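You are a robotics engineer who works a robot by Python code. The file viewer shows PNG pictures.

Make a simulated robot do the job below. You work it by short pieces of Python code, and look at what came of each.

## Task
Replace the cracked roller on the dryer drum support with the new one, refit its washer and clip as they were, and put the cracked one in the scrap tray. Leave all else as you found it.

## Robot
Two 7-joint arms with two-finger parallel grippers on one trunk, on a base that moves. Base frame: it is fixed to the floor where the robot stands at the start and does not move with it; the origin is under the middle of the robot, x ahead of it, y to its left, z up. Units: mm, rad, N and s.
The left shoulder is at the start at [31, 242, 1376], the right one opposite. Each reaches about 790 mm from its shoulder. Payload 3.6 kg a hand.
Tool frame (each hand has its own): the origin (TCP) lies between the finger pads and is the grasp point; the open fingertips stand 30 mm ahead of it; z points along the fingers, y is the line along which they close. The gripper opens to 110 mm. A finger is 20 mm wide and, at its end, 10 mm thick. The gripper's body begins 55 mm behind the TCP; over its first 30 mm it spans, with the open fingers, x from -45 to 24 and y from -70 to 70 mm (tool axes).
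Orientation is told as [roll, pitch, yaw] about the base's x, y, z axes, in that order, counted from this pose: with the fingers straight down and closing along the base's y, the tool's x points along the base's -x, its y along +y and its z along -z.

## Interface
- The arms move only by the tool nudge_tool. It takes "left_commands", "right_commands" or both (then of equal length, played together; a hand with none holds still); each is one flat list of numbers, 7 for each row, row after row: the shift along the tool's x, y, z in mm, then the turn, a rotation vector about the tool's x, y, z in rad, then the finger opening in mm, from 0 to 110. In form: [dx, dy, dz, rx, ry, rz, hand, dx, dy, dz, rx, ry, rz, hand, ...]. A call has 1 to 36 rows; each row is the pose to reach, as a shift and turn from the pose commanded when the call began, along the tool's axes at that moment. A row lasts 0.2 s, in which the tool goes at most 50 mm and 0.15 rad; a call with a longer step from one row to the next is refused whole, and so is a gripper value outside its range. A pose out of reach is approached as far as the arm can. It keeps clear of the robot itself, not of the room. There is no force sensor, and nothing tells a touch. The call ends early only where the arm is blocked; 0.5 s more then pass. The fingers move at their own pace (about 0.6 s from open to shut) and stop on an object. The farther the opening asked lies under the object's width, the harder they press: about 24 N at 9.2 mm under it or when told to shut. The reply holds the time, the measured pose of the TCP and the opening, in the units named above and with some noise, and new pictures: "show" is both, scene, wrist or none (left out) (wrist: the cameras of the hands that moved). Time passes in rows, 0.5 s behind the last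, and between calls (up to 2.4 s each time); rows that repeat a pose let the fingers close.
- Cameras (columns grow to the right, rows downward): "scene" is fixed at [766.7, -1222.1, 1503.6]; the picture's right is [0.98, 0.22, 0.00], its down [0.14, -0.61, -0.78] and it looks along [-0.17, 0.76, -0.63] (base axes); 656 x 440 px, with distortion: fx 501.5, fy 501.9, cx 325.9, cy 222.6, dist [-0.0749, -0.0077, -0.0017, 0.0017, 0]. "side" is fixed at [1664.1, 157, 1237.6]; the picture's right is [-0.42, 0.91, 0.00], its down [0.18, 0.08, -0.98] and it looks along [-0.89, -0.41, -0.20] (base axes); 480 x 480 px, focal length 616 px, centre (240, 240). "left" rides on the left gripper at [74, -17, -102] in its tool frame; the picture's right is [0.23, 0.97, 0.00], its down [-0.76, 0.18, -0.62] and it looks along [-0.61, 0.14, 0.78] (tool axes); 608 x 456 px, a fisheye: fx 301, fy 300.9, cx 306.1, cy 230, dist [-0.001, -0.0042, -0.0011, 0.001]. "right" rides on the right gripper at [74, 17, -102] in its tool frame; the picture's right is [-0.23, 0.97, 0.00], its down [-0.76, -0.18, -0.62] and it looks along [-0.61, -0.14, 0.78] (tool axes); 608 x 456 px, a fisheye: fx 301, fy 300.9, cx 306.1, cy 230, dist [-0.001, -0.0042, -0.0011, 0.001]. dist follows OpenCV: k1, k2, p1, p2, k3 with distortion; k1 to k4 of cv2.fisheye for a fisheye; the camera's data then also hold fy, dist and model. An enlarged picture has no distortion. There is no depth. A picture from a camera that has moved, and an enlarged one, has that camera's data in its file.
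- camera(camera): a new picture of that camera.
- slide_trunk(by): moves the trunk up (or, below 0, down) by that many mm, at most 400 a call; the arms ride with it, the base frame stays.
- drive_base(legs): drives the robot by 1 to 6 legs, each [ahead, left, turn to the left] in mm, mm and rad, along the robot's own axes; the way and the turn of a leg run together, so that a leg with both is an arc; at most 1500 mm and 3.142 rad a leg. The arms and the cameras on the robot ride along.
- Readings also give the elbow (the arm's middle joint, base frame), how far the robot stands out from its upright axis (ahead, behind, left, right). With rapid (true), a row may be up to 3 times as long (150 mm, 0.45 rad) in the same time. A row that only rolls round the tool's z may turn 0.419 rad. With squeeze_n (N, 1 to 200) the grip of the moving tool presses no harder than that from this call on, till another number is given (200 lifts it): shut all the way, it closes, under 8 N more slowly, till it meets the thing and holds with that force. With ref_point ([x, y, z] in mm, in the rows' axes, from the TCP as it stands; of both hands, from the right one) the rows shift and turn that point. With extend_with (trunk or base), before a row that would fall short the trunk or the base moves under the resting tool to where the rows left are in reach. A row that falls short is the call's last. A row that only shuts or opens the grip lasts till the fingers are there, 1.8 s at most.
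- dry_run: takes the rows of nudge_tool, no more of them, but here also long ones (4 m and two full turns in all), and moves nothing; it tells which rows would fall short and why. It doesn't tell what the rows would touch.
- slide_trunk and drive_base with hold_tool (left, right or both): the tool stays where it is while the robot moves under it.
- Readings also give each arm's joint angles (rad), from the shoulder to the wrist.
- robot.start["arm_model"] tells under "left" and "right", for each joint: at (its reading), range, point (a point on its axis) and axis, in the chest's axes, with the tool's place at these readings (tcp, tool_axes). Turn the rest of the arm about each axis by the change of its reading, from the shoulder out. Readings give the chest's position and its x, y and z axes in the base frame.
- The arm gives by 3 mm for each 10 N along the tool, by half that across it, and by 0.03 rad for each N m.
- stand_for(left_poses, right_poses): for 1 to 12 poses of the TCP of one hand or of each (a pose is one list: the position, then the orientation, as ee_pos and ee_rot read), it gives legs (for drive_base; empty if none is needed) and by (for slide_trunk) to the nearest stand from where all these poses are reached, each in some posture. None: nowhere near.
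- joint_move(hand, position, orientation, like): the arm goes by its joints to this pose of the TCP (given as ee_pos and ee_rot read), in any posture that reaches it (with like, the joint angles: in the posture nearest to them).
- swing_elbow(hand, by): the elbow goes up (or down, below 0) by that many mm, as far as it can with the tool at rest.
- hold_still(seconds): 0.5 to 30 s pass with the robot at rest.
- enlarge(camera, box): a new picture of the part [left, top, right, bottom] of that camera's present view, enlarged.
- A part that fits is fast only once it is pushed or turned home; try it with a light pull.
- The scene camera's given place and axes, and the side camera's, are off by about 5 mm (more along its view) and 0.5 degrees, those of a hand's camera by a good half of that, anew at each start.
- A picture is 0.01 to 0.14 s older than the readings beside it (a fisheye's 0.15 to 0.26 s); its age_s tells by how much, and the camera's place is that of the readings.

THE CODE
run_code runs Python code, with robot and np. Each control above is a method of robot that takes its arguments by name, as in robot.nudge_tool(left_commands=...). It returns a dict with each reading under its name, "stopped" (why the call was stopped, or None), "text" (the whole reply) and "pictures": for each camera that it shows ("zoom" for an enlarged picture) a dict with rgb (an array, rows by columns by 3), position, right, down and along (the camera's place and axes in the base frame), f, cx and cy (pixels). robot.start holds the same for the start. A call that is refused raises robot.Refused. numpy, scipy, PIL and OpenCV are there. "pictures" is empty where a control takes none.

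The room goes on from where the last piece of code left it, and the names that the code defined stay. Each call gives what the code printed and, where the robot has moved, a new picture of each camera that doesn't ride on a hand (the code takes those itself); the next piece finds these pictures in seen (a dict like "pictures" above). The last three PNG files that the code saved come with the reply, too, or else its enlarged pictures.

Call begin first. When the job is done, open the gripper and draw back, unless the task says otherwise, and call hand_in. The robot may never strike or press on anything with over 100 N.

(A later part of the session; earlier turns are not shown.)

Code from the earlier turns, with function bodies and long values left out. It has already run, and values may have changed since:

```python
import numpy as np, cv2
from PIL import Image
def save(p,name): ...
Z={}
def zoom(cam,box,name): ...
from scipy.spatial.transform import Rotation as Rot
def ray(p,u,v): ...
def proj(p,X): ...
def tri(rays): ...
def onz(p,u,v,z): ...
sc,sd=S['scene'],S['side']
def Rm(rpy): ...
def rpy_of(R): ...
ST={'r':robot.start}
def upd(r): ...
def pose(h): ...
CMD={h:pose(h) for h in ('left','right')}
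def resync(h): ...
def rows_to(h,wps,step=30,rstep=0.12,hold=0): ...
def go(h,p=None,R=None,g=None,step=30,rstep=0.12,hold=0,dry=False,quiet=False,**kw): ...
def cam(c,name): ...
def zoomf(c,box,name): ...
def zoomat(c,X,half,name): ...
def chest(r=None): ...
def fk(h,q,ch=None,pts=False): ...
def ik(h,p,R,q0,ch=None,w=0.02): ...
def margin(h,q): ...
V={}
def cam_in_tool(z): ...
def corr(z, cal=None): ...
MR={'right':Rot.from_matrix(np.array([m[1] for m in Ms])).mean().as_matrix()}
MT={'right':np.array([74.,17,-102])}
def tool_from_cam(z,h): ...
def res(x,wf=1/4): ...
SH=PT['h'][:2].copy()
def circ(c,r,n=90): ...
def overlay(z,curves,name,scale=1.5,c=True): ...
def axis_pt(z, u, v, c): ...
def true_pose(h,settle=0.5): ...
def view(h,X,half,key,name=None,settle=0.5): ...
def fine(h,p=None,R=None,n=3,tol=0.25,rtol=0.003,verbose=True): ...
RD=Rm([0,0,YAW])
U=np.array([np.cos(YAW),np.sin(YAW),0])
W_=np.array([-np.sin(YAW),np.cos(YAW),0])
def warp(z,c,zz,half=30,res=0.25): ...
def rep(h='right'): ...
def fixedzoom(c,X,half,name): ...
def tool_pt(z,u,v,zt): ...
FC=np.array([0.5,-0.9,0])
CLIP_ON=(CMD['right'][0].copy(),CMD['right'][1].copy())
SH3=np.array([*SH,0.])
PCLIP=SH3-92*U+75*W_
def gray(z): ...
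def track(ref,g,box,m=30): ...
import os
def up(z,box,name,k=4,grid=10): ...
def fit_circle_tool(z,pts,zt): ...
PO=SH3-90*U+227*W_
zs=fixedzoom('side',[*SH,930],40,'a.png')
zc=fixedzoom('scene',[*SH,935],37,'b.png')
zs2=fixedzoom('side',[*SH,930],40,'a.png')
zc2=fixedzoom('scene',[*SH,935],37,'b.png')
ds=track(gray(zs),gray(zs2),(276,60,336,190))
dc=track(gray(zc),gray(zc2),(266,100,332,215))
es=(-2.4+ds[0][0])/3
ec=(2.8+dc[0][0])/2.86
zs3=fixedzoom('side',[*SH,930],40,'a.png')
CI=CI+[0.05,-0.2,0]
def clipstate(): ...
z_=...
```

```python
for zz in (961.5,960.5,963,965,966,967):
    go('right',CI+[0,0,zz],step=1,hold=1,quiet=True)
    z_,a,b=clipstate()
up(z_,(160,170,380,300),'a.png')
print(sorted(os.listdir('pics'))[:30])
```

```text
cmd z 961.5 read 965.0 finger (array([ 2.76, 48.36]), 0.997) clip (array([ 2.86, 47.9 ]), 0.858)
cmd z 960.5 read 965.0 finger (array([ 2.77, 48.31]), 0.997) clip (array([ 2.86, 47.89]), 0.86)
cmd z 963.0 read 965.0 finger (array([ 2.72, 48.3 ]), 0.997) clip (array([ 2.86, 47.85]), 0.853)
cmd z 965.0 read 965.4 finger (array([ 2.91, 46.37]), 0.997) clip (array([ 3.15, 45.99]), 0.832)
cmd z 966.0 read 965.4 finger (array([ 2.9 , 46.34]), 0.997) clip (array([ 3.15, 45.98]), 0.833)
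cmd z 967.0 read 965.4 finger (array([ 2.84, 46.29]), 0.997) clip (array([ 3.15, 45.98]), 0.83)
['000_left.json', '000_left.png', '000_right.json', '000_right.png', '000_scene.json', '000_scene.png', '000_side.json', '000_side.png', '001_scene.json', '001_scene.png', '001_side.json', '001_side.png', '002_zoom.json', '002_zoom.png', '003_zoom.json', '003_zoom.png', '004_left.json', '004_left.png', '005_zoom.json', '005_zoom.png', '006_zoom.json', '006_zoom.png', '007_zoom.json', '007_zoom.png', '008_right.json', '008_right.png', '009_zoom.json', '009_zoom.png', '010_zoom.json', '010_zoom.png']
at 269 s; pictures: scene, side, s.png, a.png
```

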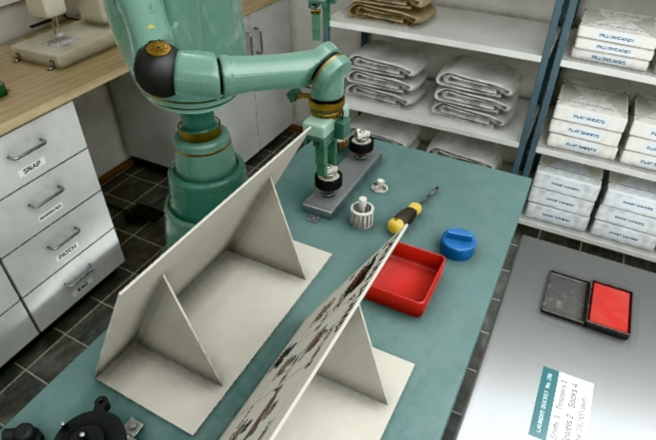

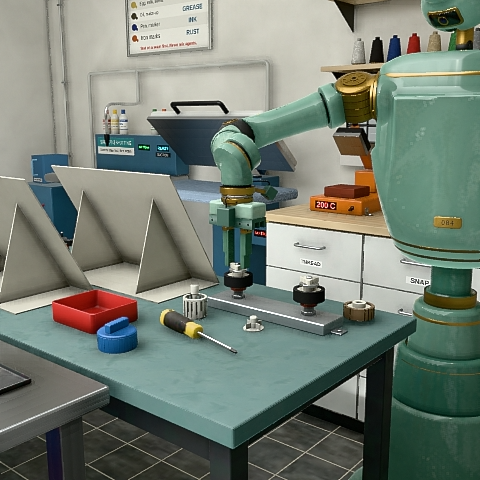

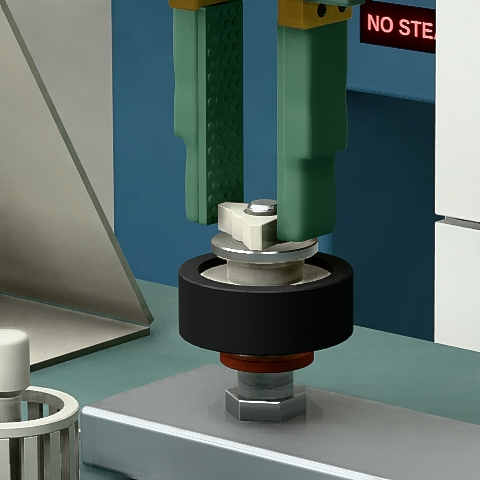

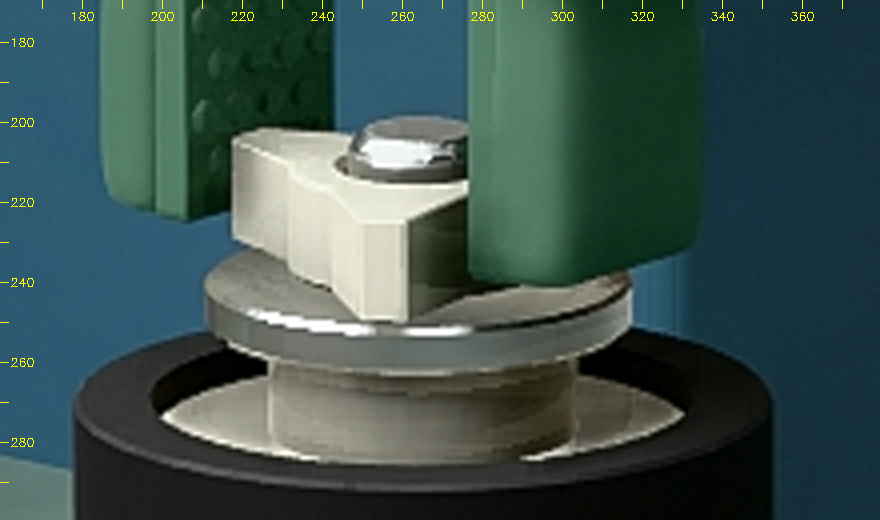

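```python
for zz in (968,968.7):
    go('right',CI+[0,0,zz],step=1,hold=1,quiet=True)
    z_,a,b=clipstate()
    if b[1]<44.5: print('clip moved');break
go('right',CI+[0,0,965.5],step=1,hold=1,quiet=True)
z_,a,b=clipstate()
up(z_,(160,170,380,300),'a.png')
```

```text
cmd z 968.0 read 965.4 finger (array([ 2.78, 46.25]), 0.997) clip (array([ 3.14, 45.97]), 0.83)
cmd z 968.7 read 965.4 finger (array([ 2.75, 46.25]), 0.997) clip (array([ 3.13, 45.97]), 0.831)
cmd z 965.5 read 965.4 finger (array([ 2.81, 46.31]), 0.997) clip (array([ 3.14, 45.97]), 0.835)
at 272 s; pictures: scene, side, s.png, a.png
```

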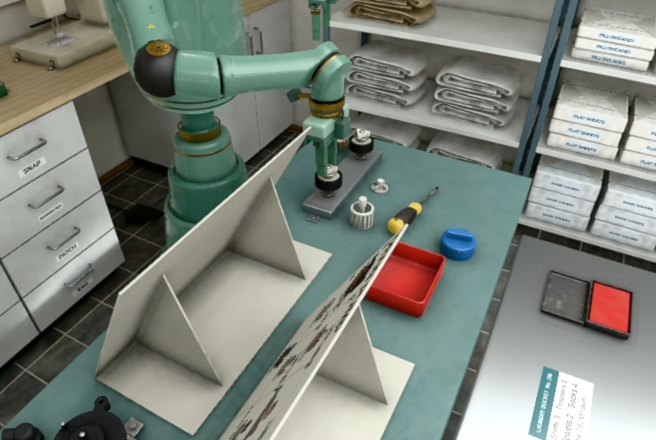

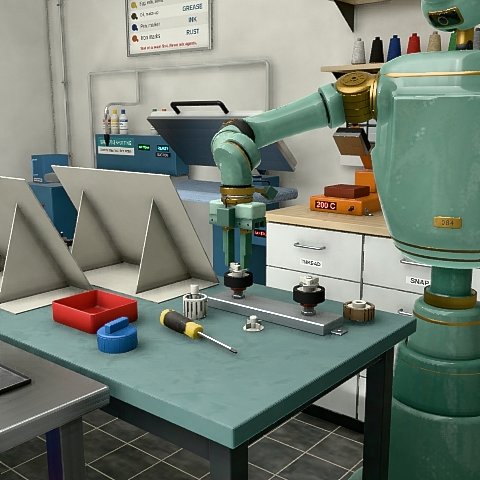

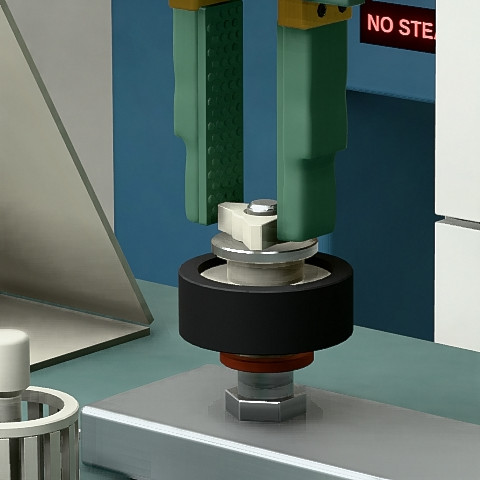

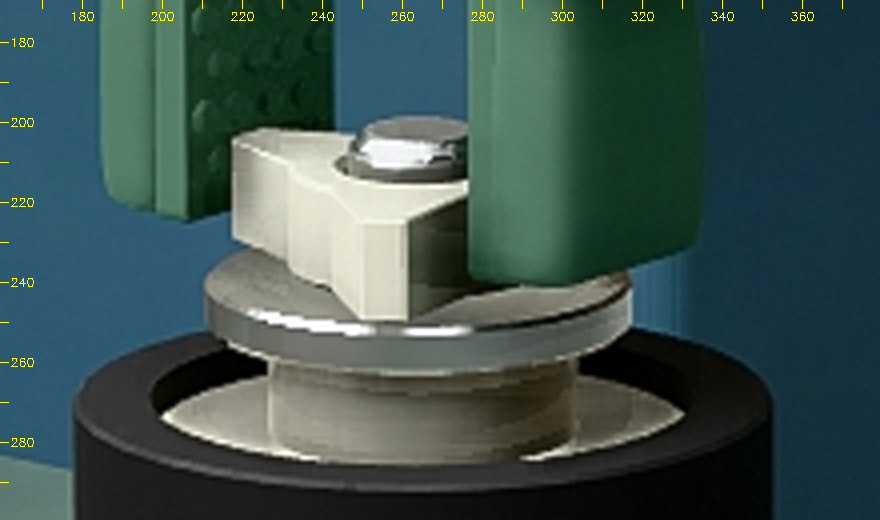

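```python
go('right',g=50,hold=3,quiet=True)
go('right',CI+[0,0,985],step=6,quiet=True)
go('right',CI+[0,0,1030],step=20,quiet=True,g=110,hold=1)
znow=zoom('side',[205,250,285,320],'s.png')
old=np.array(Image.open('pics/006_zoom.png').convert('RGB'));print(old.shape,znow['rgb'].shape)
Image.fromarray(np.hstack([old,znow['rgb']])).save('a.png')
print('clip shift vs start, px (3 px per mm)',track(gray({'rgb':old}),gray(znow),(150,112,256,152)))
TR=np.array([772,-580,880.])
go('right',[590,-340,1060],[0,-0.35,-0.75],hold=1)
z=view('right',TR,110,'t1','b.png')
go('right',[610,-260,1100],[0,-0.4,-1.0],hold=1)
z=view('right',TR,110,'t2','c.png')
```

```text
(480, 480, 3) (480, 480, 3)
clip shift vs start, px (3 px per mm) (array([-0.01, -0.04]), 0.993)
right pos [ 587.7 -339.7 1059.1] err [-2.3  0.3 -0.9] rot [0.003, -0.353, -0.749] grip 109.7 t 277.8
right pos [ 607.9 -260.5 1099.1] err [-2.1 -0.5 -0.9] rot [0.006, -0.405, -1.002] grip 109.7 t 279.6
at 280 s; pictures: scene, side, a.png, b.png, c.png
```

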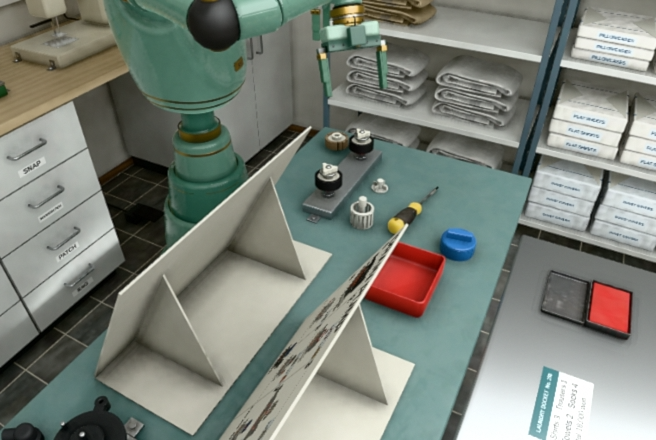

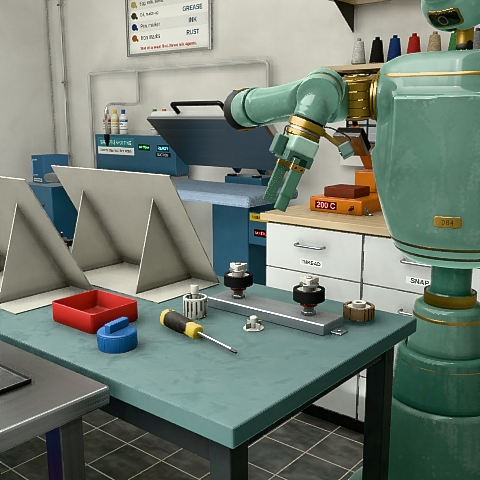

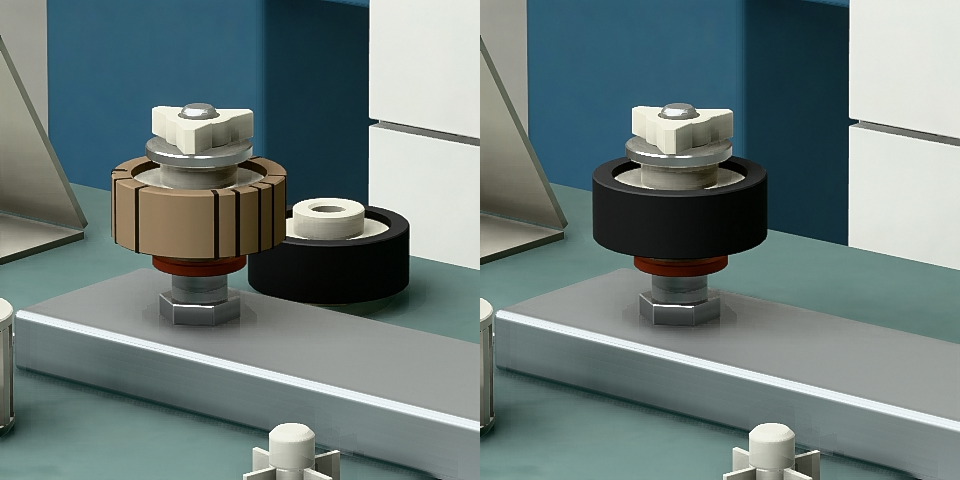

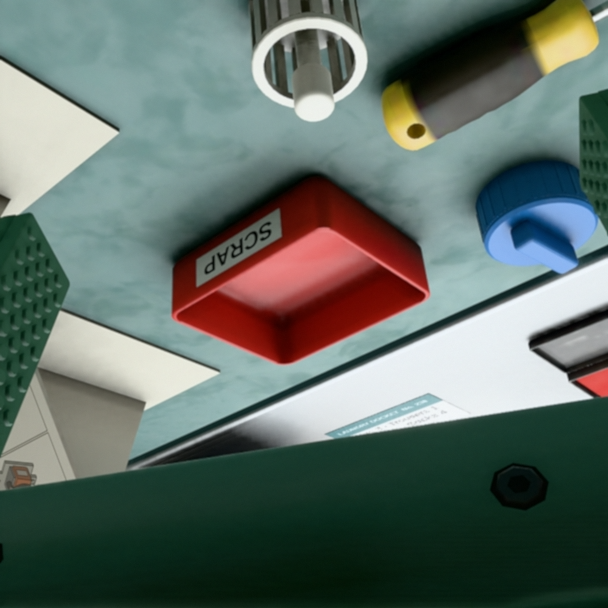

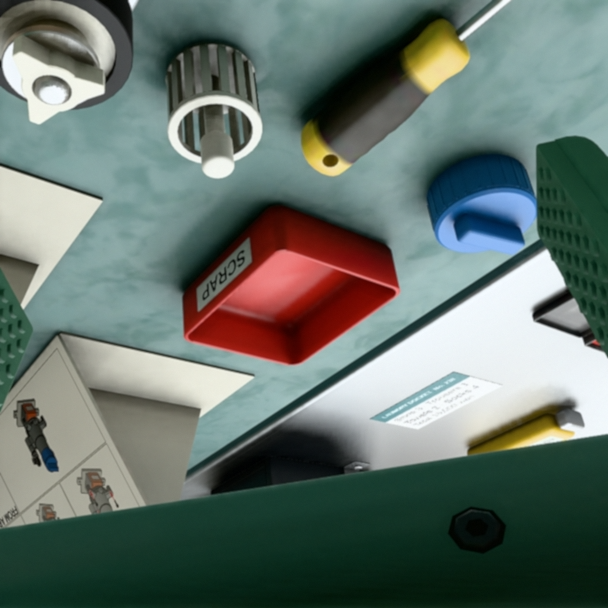

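```python
t1,t2=corr(V['t1']),corr(V['t2'])
cs=[]
for a,b in [((326,226),(281,247)),((431,294),(401,290)),((284,365),(296,365)),((171,315),(183,340)),((317,174),(276,203))]:
    print(tri([ray(t1,*a),ray(t2,*b)]),onz(t1,*a,886),onz(t2,*b,886))
    cs.append((onz(t1,*a,886)+onz(t2,*b,886))/2)
def uv(X): X=np.array(X,float);d=X[...,:2]-SH;return np.stack([d@U[:2],d@W_[:2]],-1)
print('tray',np.mean(cs[:4],0),uv(np.array(cs[:4])))
print('counter handle',tri([ray(sc,27,152),ray(sd,412,263)]))
print('counter front', onz(sc,0,132,900),onz(sc,100,80,900),onz(sd,262,215,900),onz(sd,400,232,900))
print('floor at drawers',onz(sc,122,262,0),onz(sc,5,358,0))
print('shelf post',[onz(sc,326,100,zz) for zz in (0,400,800)])
go('right',[450,-300,1080],[0,0,-0.3],quiet=True)
go('right',[400,-300,1080],[0,0.6,-0.3],dry=True)
p=cam('right','a.png');p=cam('left','b.png')
print(ST['r']['text'])
```

```text
(array([ 722.78, -492.85,  894.86]), [1.01, 1.01]) [ 731.43 -503.27  886.  ] [ 727.16 -502.44  886.  ]
(array([ 822.01, -520.86,  892.41]), [0.08, 0.08]) [ 829.99 -528.    886.  ] [ 828.25 -529.62  886.  ]
(array([ 792.04, -637.69,  893.41]), [0.26, 0.26]) [ 800.82 -650.32  886.  ] [ 798.09 -650.42  886.  ]
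(array([ 690.17, -602.54,  900.51]), [0.57, 0.57]) [ 700.14 -623.76  886.  ] [ 697.6  -628.38  886.  ]
(array([ 726.24, -499.83,  853.99]), [0.57, 0.57]) [ 703.23 -471.72  886.  ] [ 708.94 -463.65  886.  ]
tray [ 764.19 -577.03  886.  ] [[ 182.65 -100.27]
 [ 285.8  -101.34]
 [ 286.38 -226.47]
 [ 182.9  -227.19]]
counter handle (array([-405.82, -168.69,  741.58]), [4.31, 4.31])
counter front [-301.02 -320.79  900.  ] [-218.69   22.88  900.  ] [-243.92 -646.63  900.  ] [-130.17 -162.87  900.  ]
floor at drawers [-454.04  119.4     0.  ] [-622.58 -450.93    0.  ]
shelf post [array([  70.13, 1881.36,    0.  ]), array([ 255.44, 1055.75,  400.  ]), array([440.74, 230.14, 800.  ])]
every row is in reach
time_s: 282.0
left_ee_pos: [429.2, 199.9, 1060.5]
left_ee_rot: [0.0, -0.003, -0.001]
left_grip_width: 110.0
left_joint angles: [1.564, 0.958, -1.587, 2.356, 2.07, -1.871, 1.997]
left_elbow: [352.1, 479.9, 1259.9]
right_ee_pos: [448.5, -298.4, 1078.0]
right_ee_rot: [-0.003, -0.006, -0.301]
right_grip_width: 109.7
right_joint angles: [1.239, 1.22, -1.147, 2.274, 2.192, -2.084, 2.025]
right_elbow: [273.1, -527.2, 1236.6]
right joints allow a turn about the tool's z of: [1.047, -5.411]
trunk travel left (down, up): [-392.0, 371.0]
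robot x, y, heading: [95.9, -0.2, 0.001]
stands out: [403.0, 292.0, 542.0, 595.0]
chest position: [127.1, -0.3, 1278.4]
chest axes: [[0.997, -0.003, -0.0774], [0.003, 1.0, 0.0], [0.0774, -0.0002, 0.997]]
at 282 s; pictures: scene, side, a.png, b.png
```

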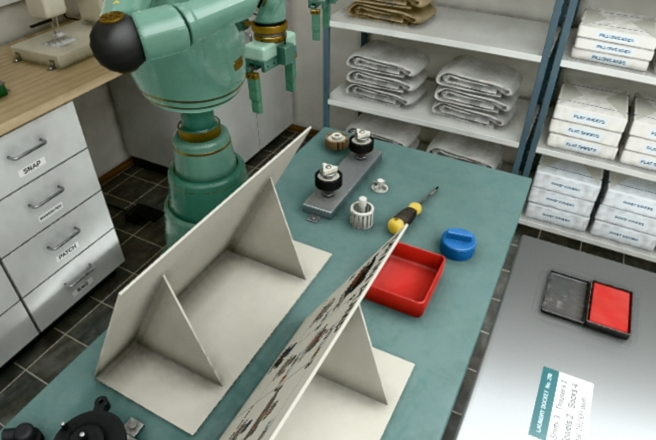

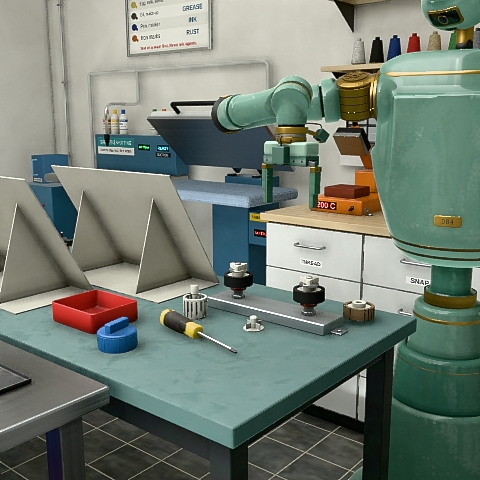

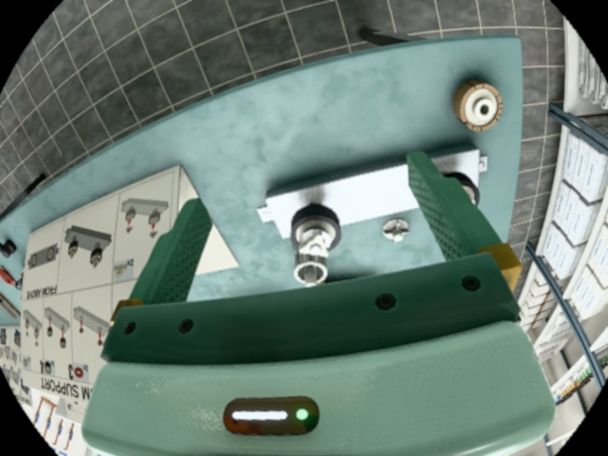

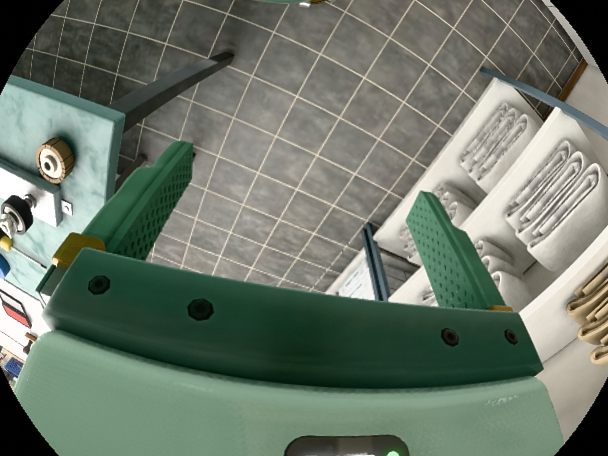

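```python
TRAY=np.array([757,-565,0.])
def tw(u,v,z=0): return SH3+u*U+v*W_+[0,0,z]
c0,C0=chest();bx=np.array([*ST['r']['robot x, y, heading'][:2],0]);h0=ST['r']['robot x, y, heading'][2]
def chest_at(b,h):
    Rz=Rot.from_euler('z',h-h0).as_matrix();return b*[1,1,0]+Rz@(c0-bx),Rz@C0
BA=np.array([411,-483,851.]);BB=np.array([578,-513,1116.]);BC=np.array([467,-920,1116.])
def segd(p,q,a,b):
    t=np.linspace(0,1,40)[:,None];P=p+(q-p)*t;Q=a+(b-a)*np.linspace(0,1,80)[:,None]
    return np.linalg.norm(P[:,None]-Q[None],axis=2).min()
def clear(h,q,ch=None):
    T,TR_,P=fk(h,q,ch,True);pts=[P[1],P[3],P[5],T]
    return [round(min(segd(pts[i],pts[i+1],BA,BB),segd(pts[i],pts[i+1],BB,BC))) for i in range(3)]
HD=-0.894;RL=Rm([0,0,HD])
B2=tw(-420,-130);print('final base',B2)
q=np.array(ST['r']['left_joint angles'])
for ch,tp in [(chest_at(bx,HD),PO+[0,0,1000]),(chest_at(bx,HD),PO+[0,0,890]),(chest_at(bx,HD),PO+[0,0,1030]),(chest_at(bx,HD),tw(-43,476,1030)),(chest_at(B2,HD),tw(90,111,1030)),(chest_at(B2,HD),tw(190,20,1010)),(chest_at(B2,HD),TRAY+[0,0,990]),(chest_at(B2,HD),TRAY+[0,0,892])]:
    q,e=ik('left',tp,RL,q,ch);print(round(e,3),round(margin('left',q).min(),2),q,'elbow uv',uv(fk('left',q,ch,True)[2][3]),fk('left',q,ch,True)[2][3][2].round(),clear('left',q,ch))
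print('right',clear('right',np.array(ST['r']['right_joint angles']),chest_at(B2,HD)))
```

```text
final base [ 137.31 -386.11    0.  ]
0.0 0.35 [ 1.4   1.12 -1.59  2.16  1.87 -1.72  1.59] elbow uv [-78.13 512.51] 1236.0 [669, 402, 382]
0.0 0.53 [ 1.16  1.03 -1.64  1.98  1.54 -1.46  1.47] elbow uv [-82.98 495.76] 1187.0 [653, 387, 381]
0.0 0.33 [ 1.49  1.13 -1.59  2.19  1.97 -1.78  1.62] elbow uv [-77.19 514.48] 1251.0 [672, 409, 383]
0.0 0.36 [ 1.56  1.9  -1.71  2.15  1.97 -1.64  0.76] elbow uv [-237.83  681.65] 1279.0 [693, 636, 627]
0.0 0.36 [ 1.56  1.9  -1.71  2.15  1.97 -1.64  0.76] elbow uv [-104.31  317.13] 1279.0 [362, 283, 263]
0.0 0.76 [ 1.55  1.45 -1.71  1.75  1.99 -1.6   0.79] elbow uv [  6.4  233.63] 1266.0 [349, 240, 225]
0.0 0.84 [ 1.53  0.91 -1.71  1.36  2.02 -1.59  0.94] elbow uv [74.9  84.25] 1248.0 [261, 177, 186]
0.0 0.85 [ 1.34  0.81 -1.71  1.19  1.89 -1.36  0.79] elbow uv [70.13 59.82] 1201.0 [224, 148, 189]
right [583, 382, 351]
at 282 s; pictures: none, as the robot has not moved
```

```python
r=upd(robot.drive_base(legs=[[0,0,-0.895]]));print(r['text'])
resync('left');resync('right')
```

```text
time_s: 284.6
left_ee_pos: [460.5, -136.5, 1061.0]
left_ee_rot: [-0.002, -0.002, -0.909]
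left_grip_width: 110.0
left_joint angles: [1.564, 0.956, -1.588, 2.354, 2.07, -1.871, 1.997]
left_elbow: [634.0, 95.5, 1262.7]
right_ee_pos: [77.6, -459.3, 1078.7]
right_ee_rot: [-0.003, -0.001, -1.212]
right_grip_width: 109.7
right_joint angles: [1.241, 1.22, -1.147, 2.272, 2.197, -2.087, 2.028]
right_elbow: [-207.1, -460.6, 1237.9]
trunk travel left (down, up): [-393.0, 370.0]
robot x, y, heading: [99.9, -2.4, -0.911]
stands out: [404.0, 319.0, 542.0, 595.0]
chest position: [116.2, -22.7, 1279.3]
chest axes: [[0.6112, -0.7877, -0.0775], [0.79, 0.613, 0.0002], [0.0473, -0.0614, 0.997]]
at 285 s; pictures: scene, side
```

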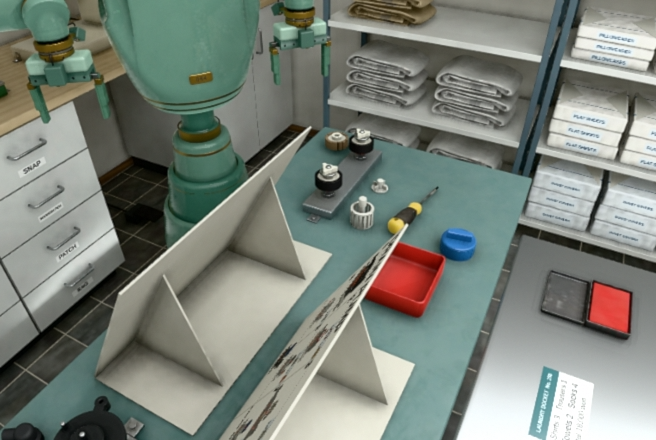

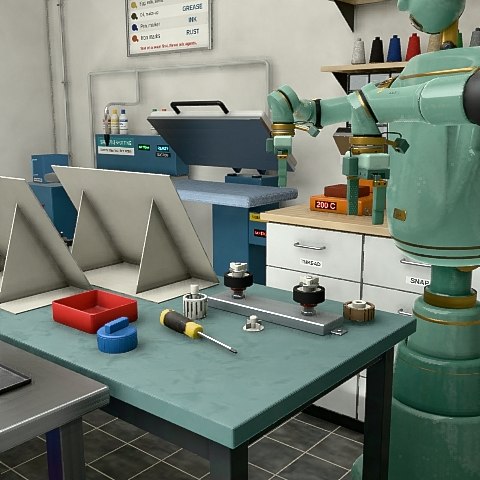

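```python
zl=robot.start['pictures']['left'];Rs=Rm(robot.start['left_ee_rot'])
MR['left']=Rot.from_matrix(Rs.T@np.stack([zl['right'],zl['down'],zl['along']],1)).as_matrix();MT['left']=np.array([74.,-17,-102])
PO_R=PO+[-1.2,-0.4,0]   # where the right hand's readings had it
go('left',PO_R+[0,0,1000],RL,g=84,step=20,quiet=True)
go('left',PO_R+[0,0,935],step=15,hold=1)
z=view('left',PO_R+[0,0,878],110,'o1','a.png')
fixedzoom('side',PO+[0,0,880],45,'b.png');fixedzoom('scene',PO+[0,0,880],37,'c.png');
```

```text
left pos [ 541.7 -118.5  933.8] err [-0.88  1.31 -1.2 ] rot [-0.001, 0.003, -0.891] grip 84.2 t 288.1
at 289 s; pictures: scene, side, a.png, b.png, c.png
```

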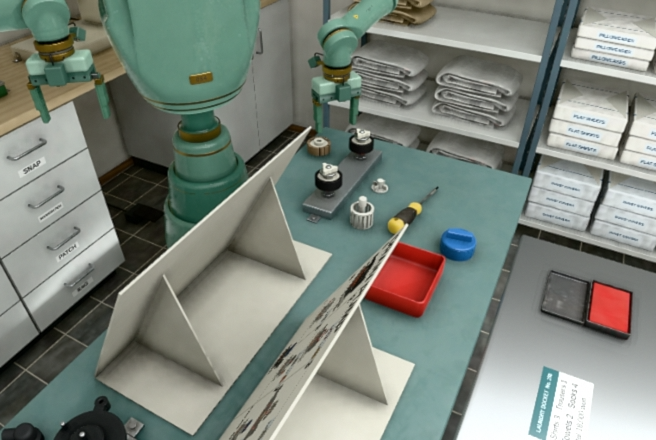

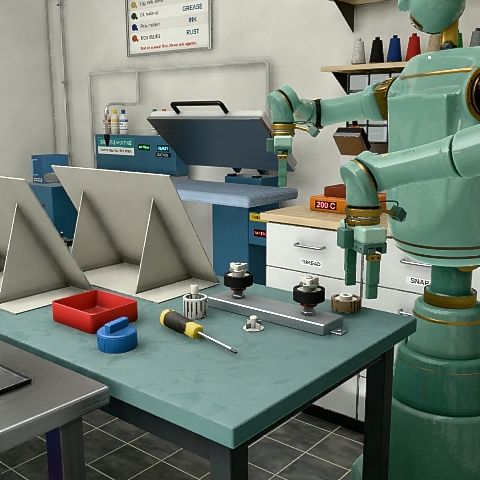

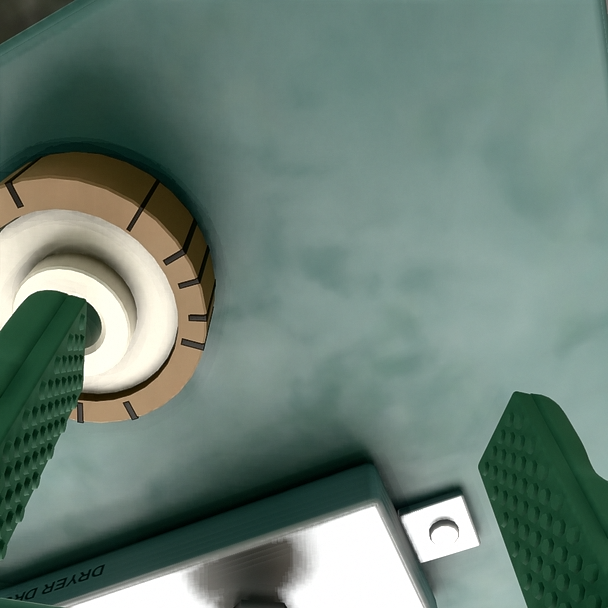

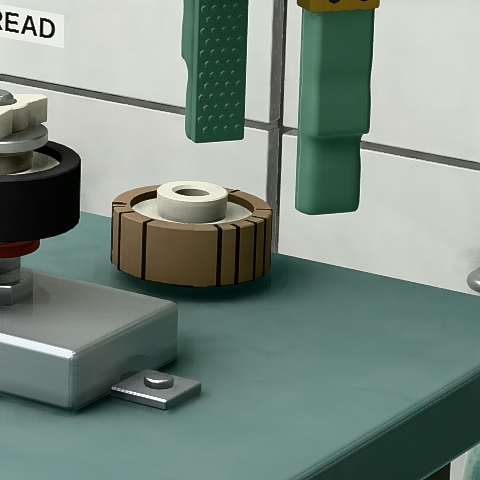

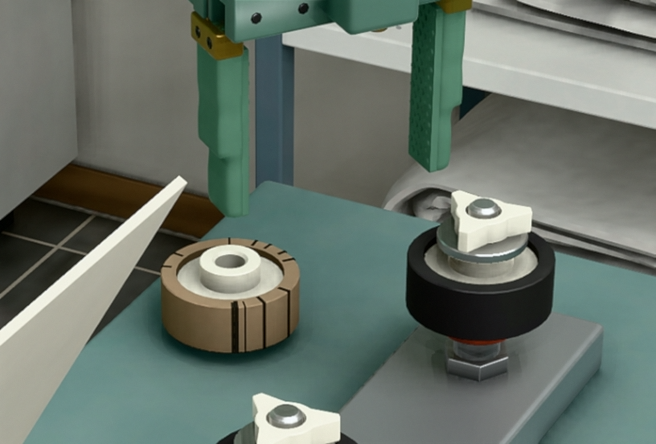

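```python
b0=Z['b.png']
go('left',PO_R+[0,0,975],step=15,hold=1,quiet=True)
upd(robot.hold_still(seconds=1.5))
b1=fixedzoom('side',PO+[0,0,880],45,'s.png');print('moved since, px',track(gray(b0),gray(b1),(110,178,275,290)))
est=onz(corr(V['o1']),72,322,884.4);print(est,uv(est))
go('left',est*[1,1,0]+[0,0,975],step=20,hold=1)
z=view('left',est,110,'o2','a.png')
n1=robot.camera(camera='scene')['pictures']['scene'];n2=robot.camera(camera='side')['pictures']['side']
Image.fromarray(np.vstack([cv2.resize(np.hstack([sc['rgb'][100:340,240:540],n1['rgb'][100:340,240:540]]),None,fx=2,fy=2,interpolation=cv2.INTER_CUBIC),cv2.resize(np.hstack([sd['rgb'][240:380,40:440],n2['rgb'][240:380,40:440]]),None,fx=1.5,fy=1.5,interpolation=cv2.INTER_CUBIC)])).save('b.png')
```

```text
moved since, px (array([-0., -0.]), 0.998)
[ 503.74 -157.04  884.4 ] [-119.76  180.81]
left pos [ 502.7 -157.7  973.9] err [-1.04 -0.66 -1.1 ] rot [-0.001, 0.001, -0.891] grip 84.2 t 292.4
at 293 s; pictures: scene, side, s.png, a.png, b.png
```

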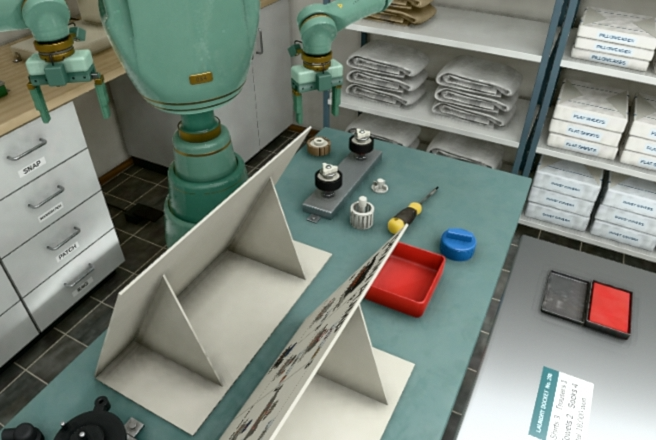

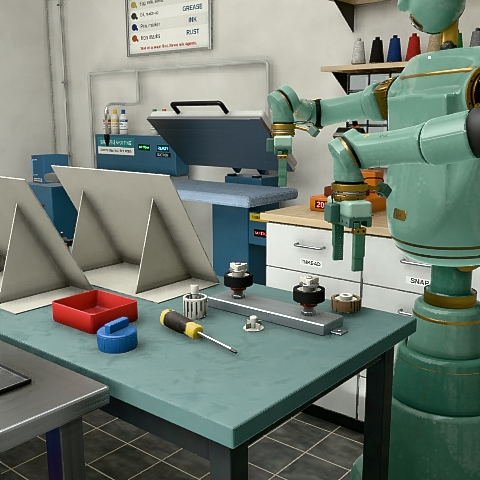

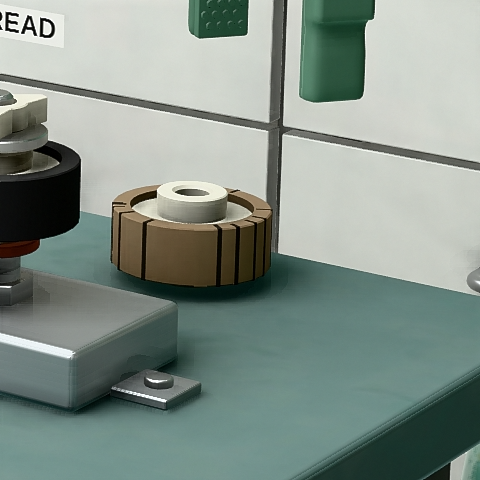

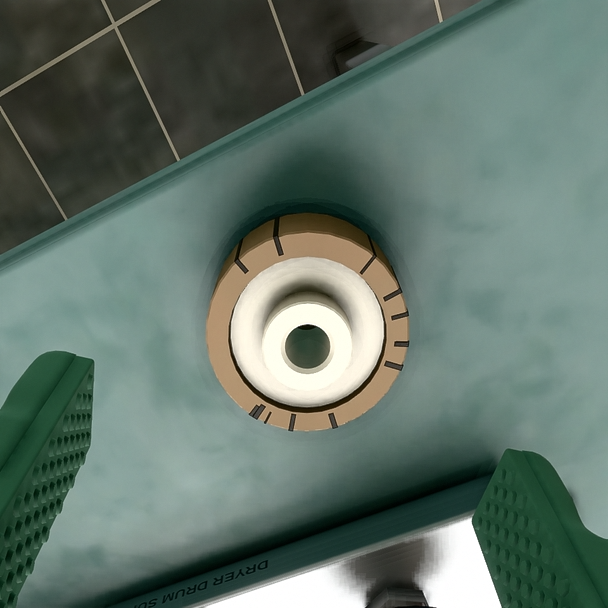

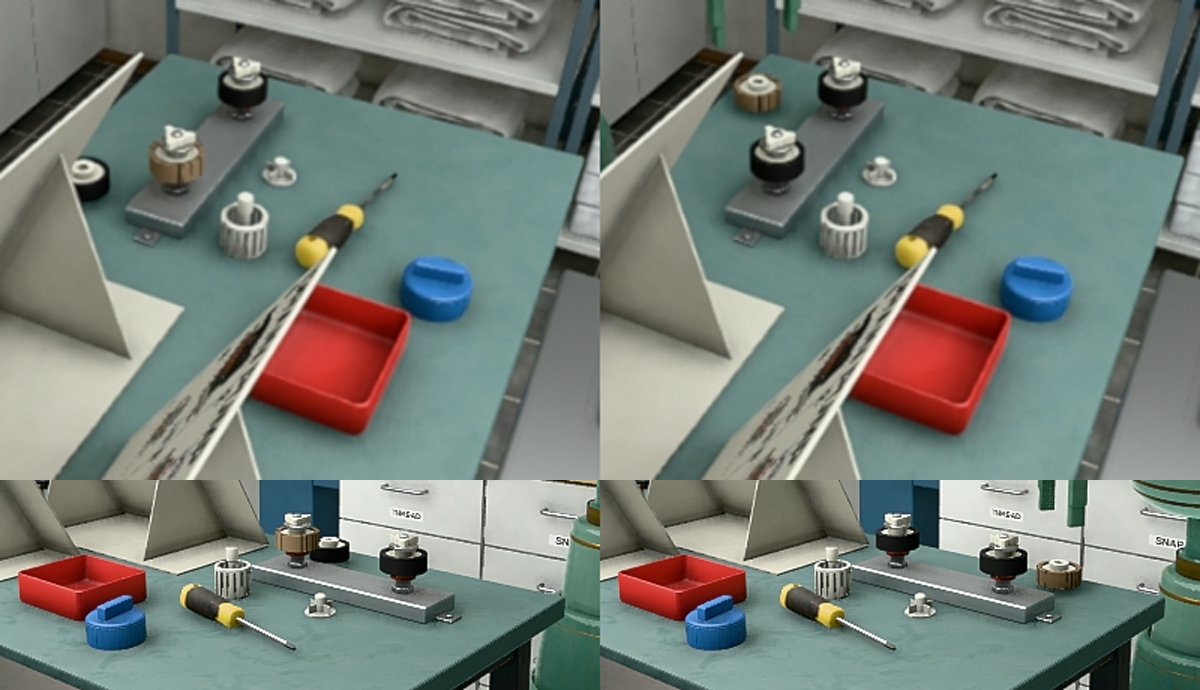

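```python
z=V['o2']
a=tool_pt(z,94,360,30);b=tool_pt(z,508,450,30);c=tool_pt(z,473,513,30);print(a,b,c)
FCL=np.array([(b[0]+c[0])/2,(a[1]+b[1])/2,0]);print(FCL)
hub=tool_pt(z,307,349,974-883.5)-FCL;print(hub)
PL=CMD['left'][0]*[1,1,0]+RL@np.array([hub[0],hub[1],0])
go('left',PL+[0,0,925],step=12,hold=1)
z=view('left',PL+[0,0,878],110,'o3','a.png')
fixedzoom('side',PL+[0,0,880],45,'b.png');fixedzoom('scene',PL+[0,0,880],37,'c.png');
```

```text
[ 11.61 -44.75  30.  ] [11.55 47.1  30.  ] [-6.47 46.19 30.  ]
[2.54 1.17 0.  ]
[-1.6   2.76 90.5 ]
left pos [ 505.  -156.4  925.7] err [-1.9   0.15  0.7 ] rot [-0.001, 0.003, -0.891] grip 84.2 t 294.2
at 295 s; pictures: scene, side, a.png, b.png, c.png
```

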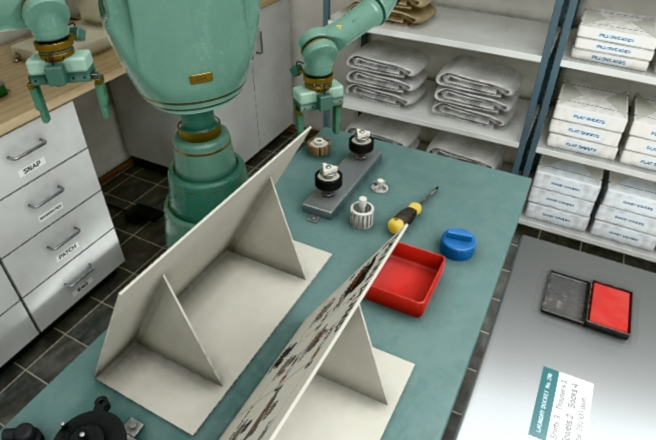

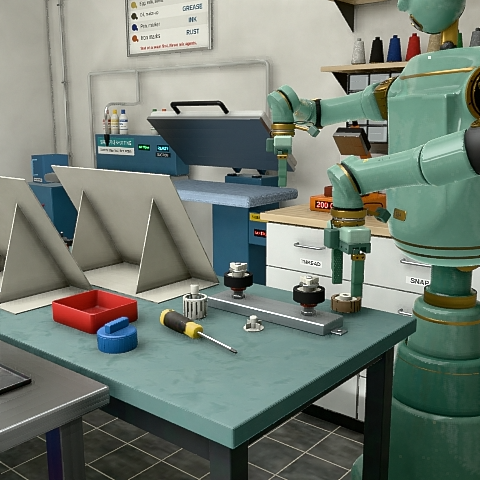

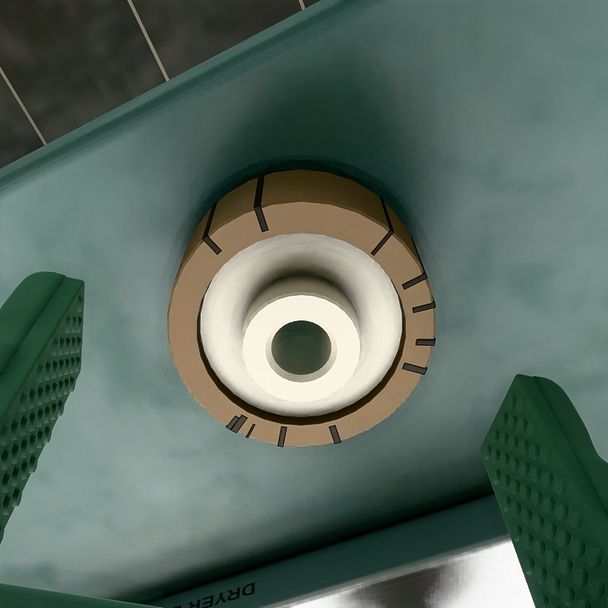

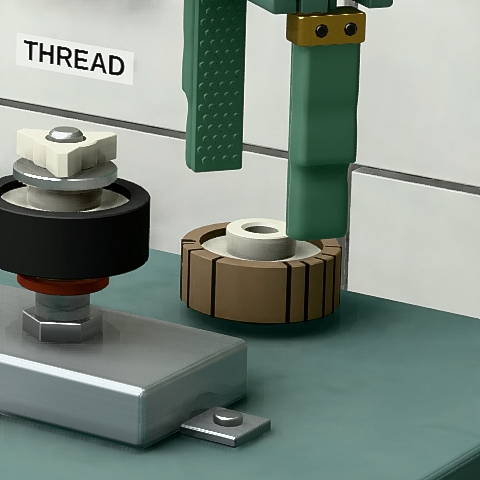

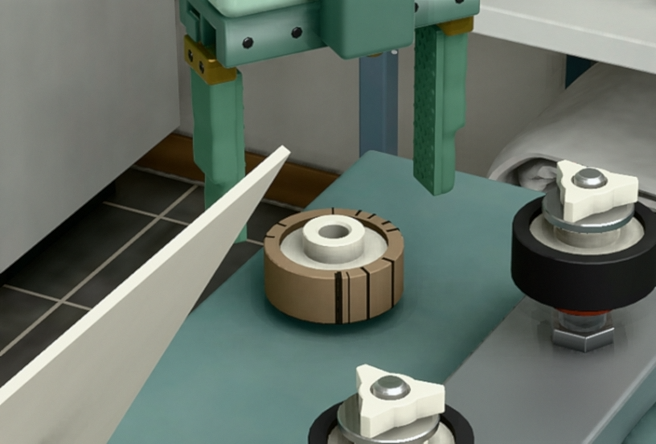

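```python
PL=PL+[0.6,-1.0,0]
go('left',PL+[0,0,890],step=7,hold=1)
go('left',g=66,hold=1,quiet=True)
go('left',g=0,hold=6,squeeze_n=20)
ZL=pose('left')[0][2]
fixedzoom('side',PL+[0,0,880],45,'b.png')
go('left',PL+[0,0,905],step=4,quiet=True)
go('left',PL+[0,0,1035],step=20,hold=1)
p,R=pose('left');z=view('left',p+R@[0,0,12],110,'o4','a.png')
```

```text
left pos [ 507.9 -156.4  888.6] err [ 0.4   1.15 -1.4 ] rot [-0.001, 0.003, -0.891] grip 84.2 t 296.2
left pos [ 508.  -156.5  888.6] err [ 0.5   1.05 -1.4 ] rot [0.001, 0.003, -0.891] grip 57.7 t 299.0
left pos [ 507.4 -157.3 1034. ] err [-0.1   0.25 -1.  ] rot [-0.001, 0.003, -0.891] grip 57.7 t 302.0
at 303 s; pictures: scene, side, b.png, a.png
```

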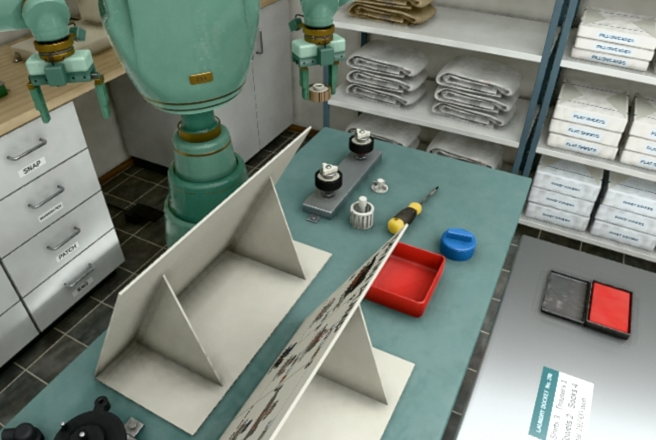

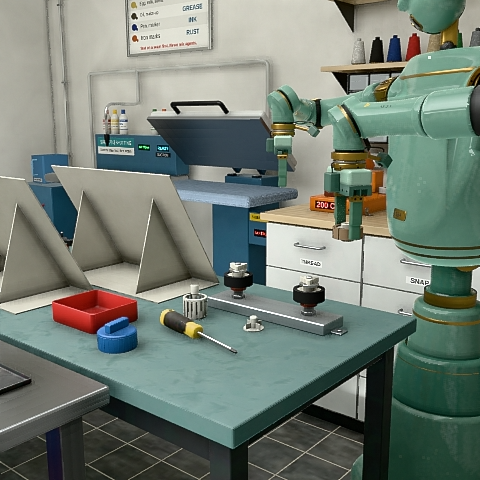

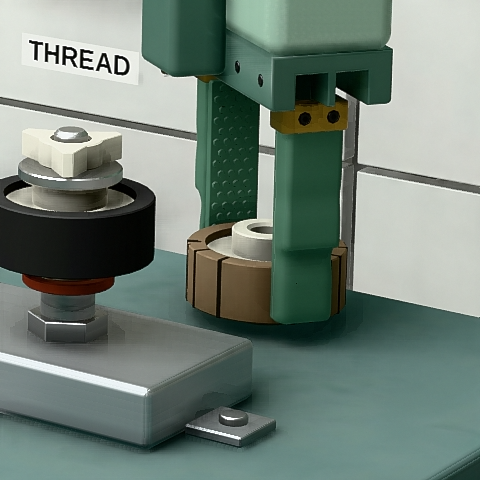

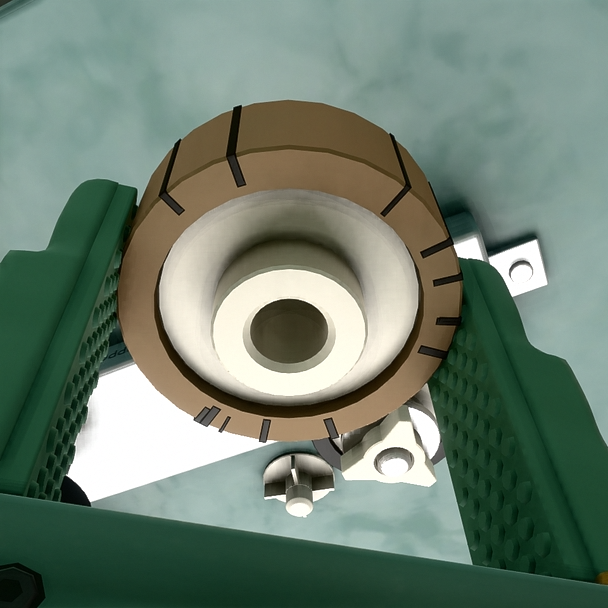

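```python
go('left',tw(-43,476,1040),RL,step=25,hold=1)
def leg_to(P,frm,hd):
    d=(np.array(P)-frm)[:2];c,s=np.cos(hd),np.sin(hd);return [float(c*d[0]+s*d[1]),float(-s*d[0]+c*d[1]),0.0]
x,y,hd=ST['r']['robot x, y, heading'];b0=np.array([x,y,0.]);b1=b0-170*W_
legs=[leg_to(b1,b0,hd),leg_to(B2,b1,hd)];print(legs)
r=upd(robot.drive_base(legs=legs));print(r['text'])
resync('left');resync('right')
```

```text
left pos [ 649.5  110.2 1039.2] err [-0.04 -0.66 -0.8 ] rot [0.003, 0.0, -0.893] grip 57.7 t 306.4
[[104.90005256377472, -133.77585347183287, 0.0], [220.7922687112027, -72.51335607831116, 0.0]]
time_s: 310.5
left_ee_pos: [689.1, -278.3, 1040.0]
left_ee_rot: [0.001, -0.003, -0.901]
left_grip_width: 57.7
left_joint angles: [1.398, 1.92, -1.557, 2.169, 1.988, -1.599, 0.749]
left_elbow: [553.0, -32.5, 1298.8]
right_ee_pos: [112.9, -844.9, 1079.1]
right_ee_rot: [-0.005, -0.003, -1.216]
right_grip_width: 109.7
right_joint angles: [1.246, 1.22, -1.147, 2.274, 2.203, -2.091, 2.032]
right_elbow: [-172.3, -846.0, 1236.0]
trunk travel left (down, up): [-392.0, 371.0]
robot x, y, heading: [135.9, -390.4, -0.913]
stands out: [403.0, 300.0, 604.0, 595.0]
chest position: [155.5, -408.4, 1277.8]
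chest axes: [[0.6071, -0.7909, -0.0773], [0.7932, 0.6089, -0.0004], [0.0474, -0.0611, 0.997]]
at 311 s; pictures: scene, side
```

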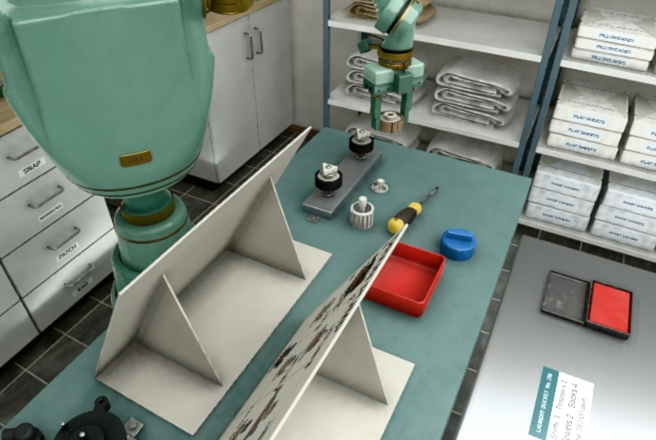

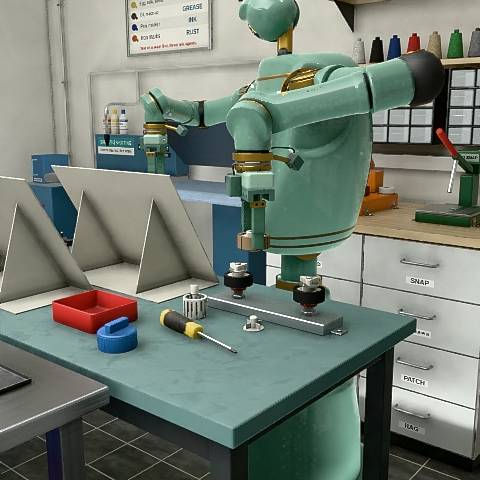

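```python
go('left',tw(200,20,1020),RL,step=20,hold=1)
print(clear('left',np.array(ST['r']['left_joint angles'])))
go('left',TRAY+[0,0,990],RL,dry=True)
go('left',tw(228,-90,1000),RL,step=18,hold=1)
print(clear('left',np.array(ST['r']['left_joint angles'])))
go('left',TRAY+[0,0,975],RL,step=15,hold=1)
print(clear('left',np.array(ST['r']['left_joint angles'])),ST['r']['left_elbow'])
z=view('left',TRAY+[0,0,880],150,'o5','a.png')
fixedzoom('side',TRAY+[0,0,900],65,'b.png');fixedzoom('scene',TRAY+[0,0,900],60,'c.png');
```

```text
left pos [ 775.6 -389.8 1018.3] err [ 0.42  0.53 -1.7 ] rot [0.0, 0.001, -0.893] grip 57.7 t 313.2
[346, 249, 231]
every row is in reach
left pos [ 776.9 -502.3  998.2] err [ 1.12  1.54 -1.8 ] rot [0.002, 0.001, -0.893] grip 57.7 t 315.2
[295, 204, 198]
left pos [ 756.2 -564.3  974.2] err [-0.8  0.7 -0.8] rot [0.001, 0.002, -0.889] grip 57.7 t 316.7
[252, 168, 186] [665.6, -293.2, 1219.5]
at 317 s; pictures: scene, side, a.png, b.png, c.png
```

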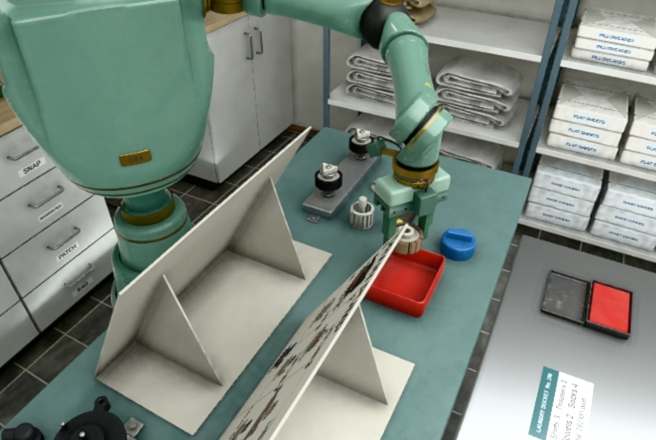

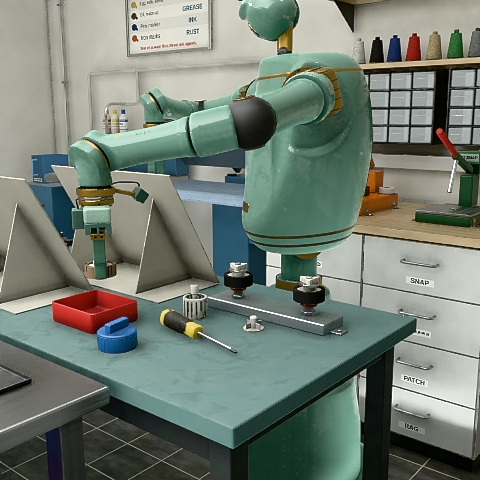

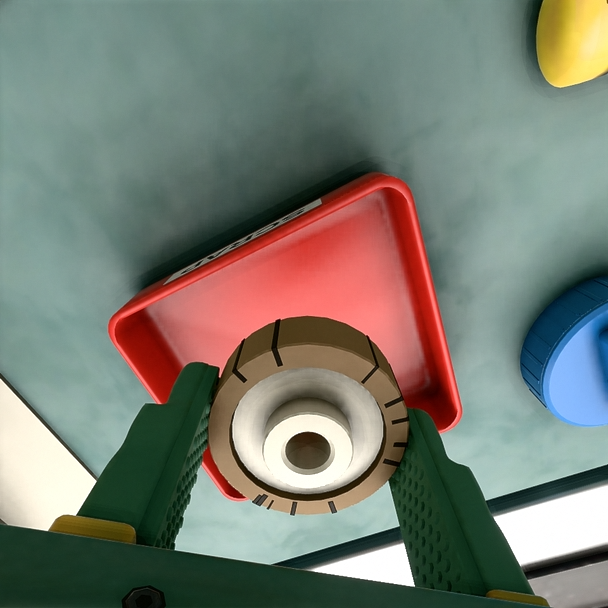

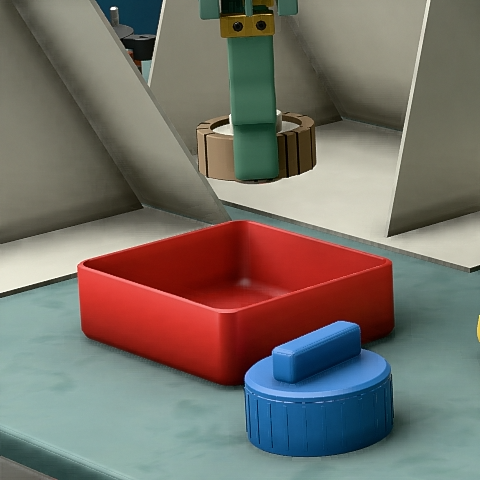

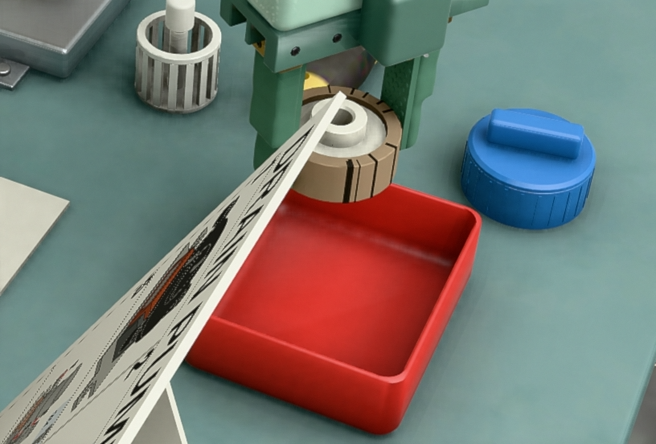

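```python
z=V['o5']
for zr in (886,892):
    P=np.array([tool_pt(z,u,v,974.5-zr)-FCL for u,v in [(403,181),(462,424),(230,502),(107,326)]]);print(P.mean(0),np.linalg.norm(P-np.roll(P,1,0),axis=1))
P=np.array([tool_pt(z,u,v,974.5-889)-FCL for u,v in [(403,181),(462,424),(230,502),(107,326)]]).mean(0)
TC=TRAY+RL@np.array([P[0],P[1],0]);print(TC)
go('left',TC+[0,0,960],step=10,quiet=True)
go('left',TC+[0,0,932],step=8,hold=1)
z=view('left',TC+[0,0,880],170,'o6','a.png')
fixedzoom('side',TRAY+[0,0,900],65,'b.png');fixedzoom('scene',TRAY+[0,0,900],60,'c.png');
```

```text
[-15.94  -1.05  88.5 ] [133.94 112.   136.08 112.  ]
[-13.19  -1.58  82.5 ] [129.72 108.47 131.79 108.47]
[ 765.1  -577.18    0.  ]
left pos [ 763.4 -573.9  932.2] err [-1.7   3.28  0.2 ] rot [-0.001, 0.001, -0.891] grip 57.7 t 319.3
at 320 s; pictures: scene, side, a.png, b.png, c.png
```

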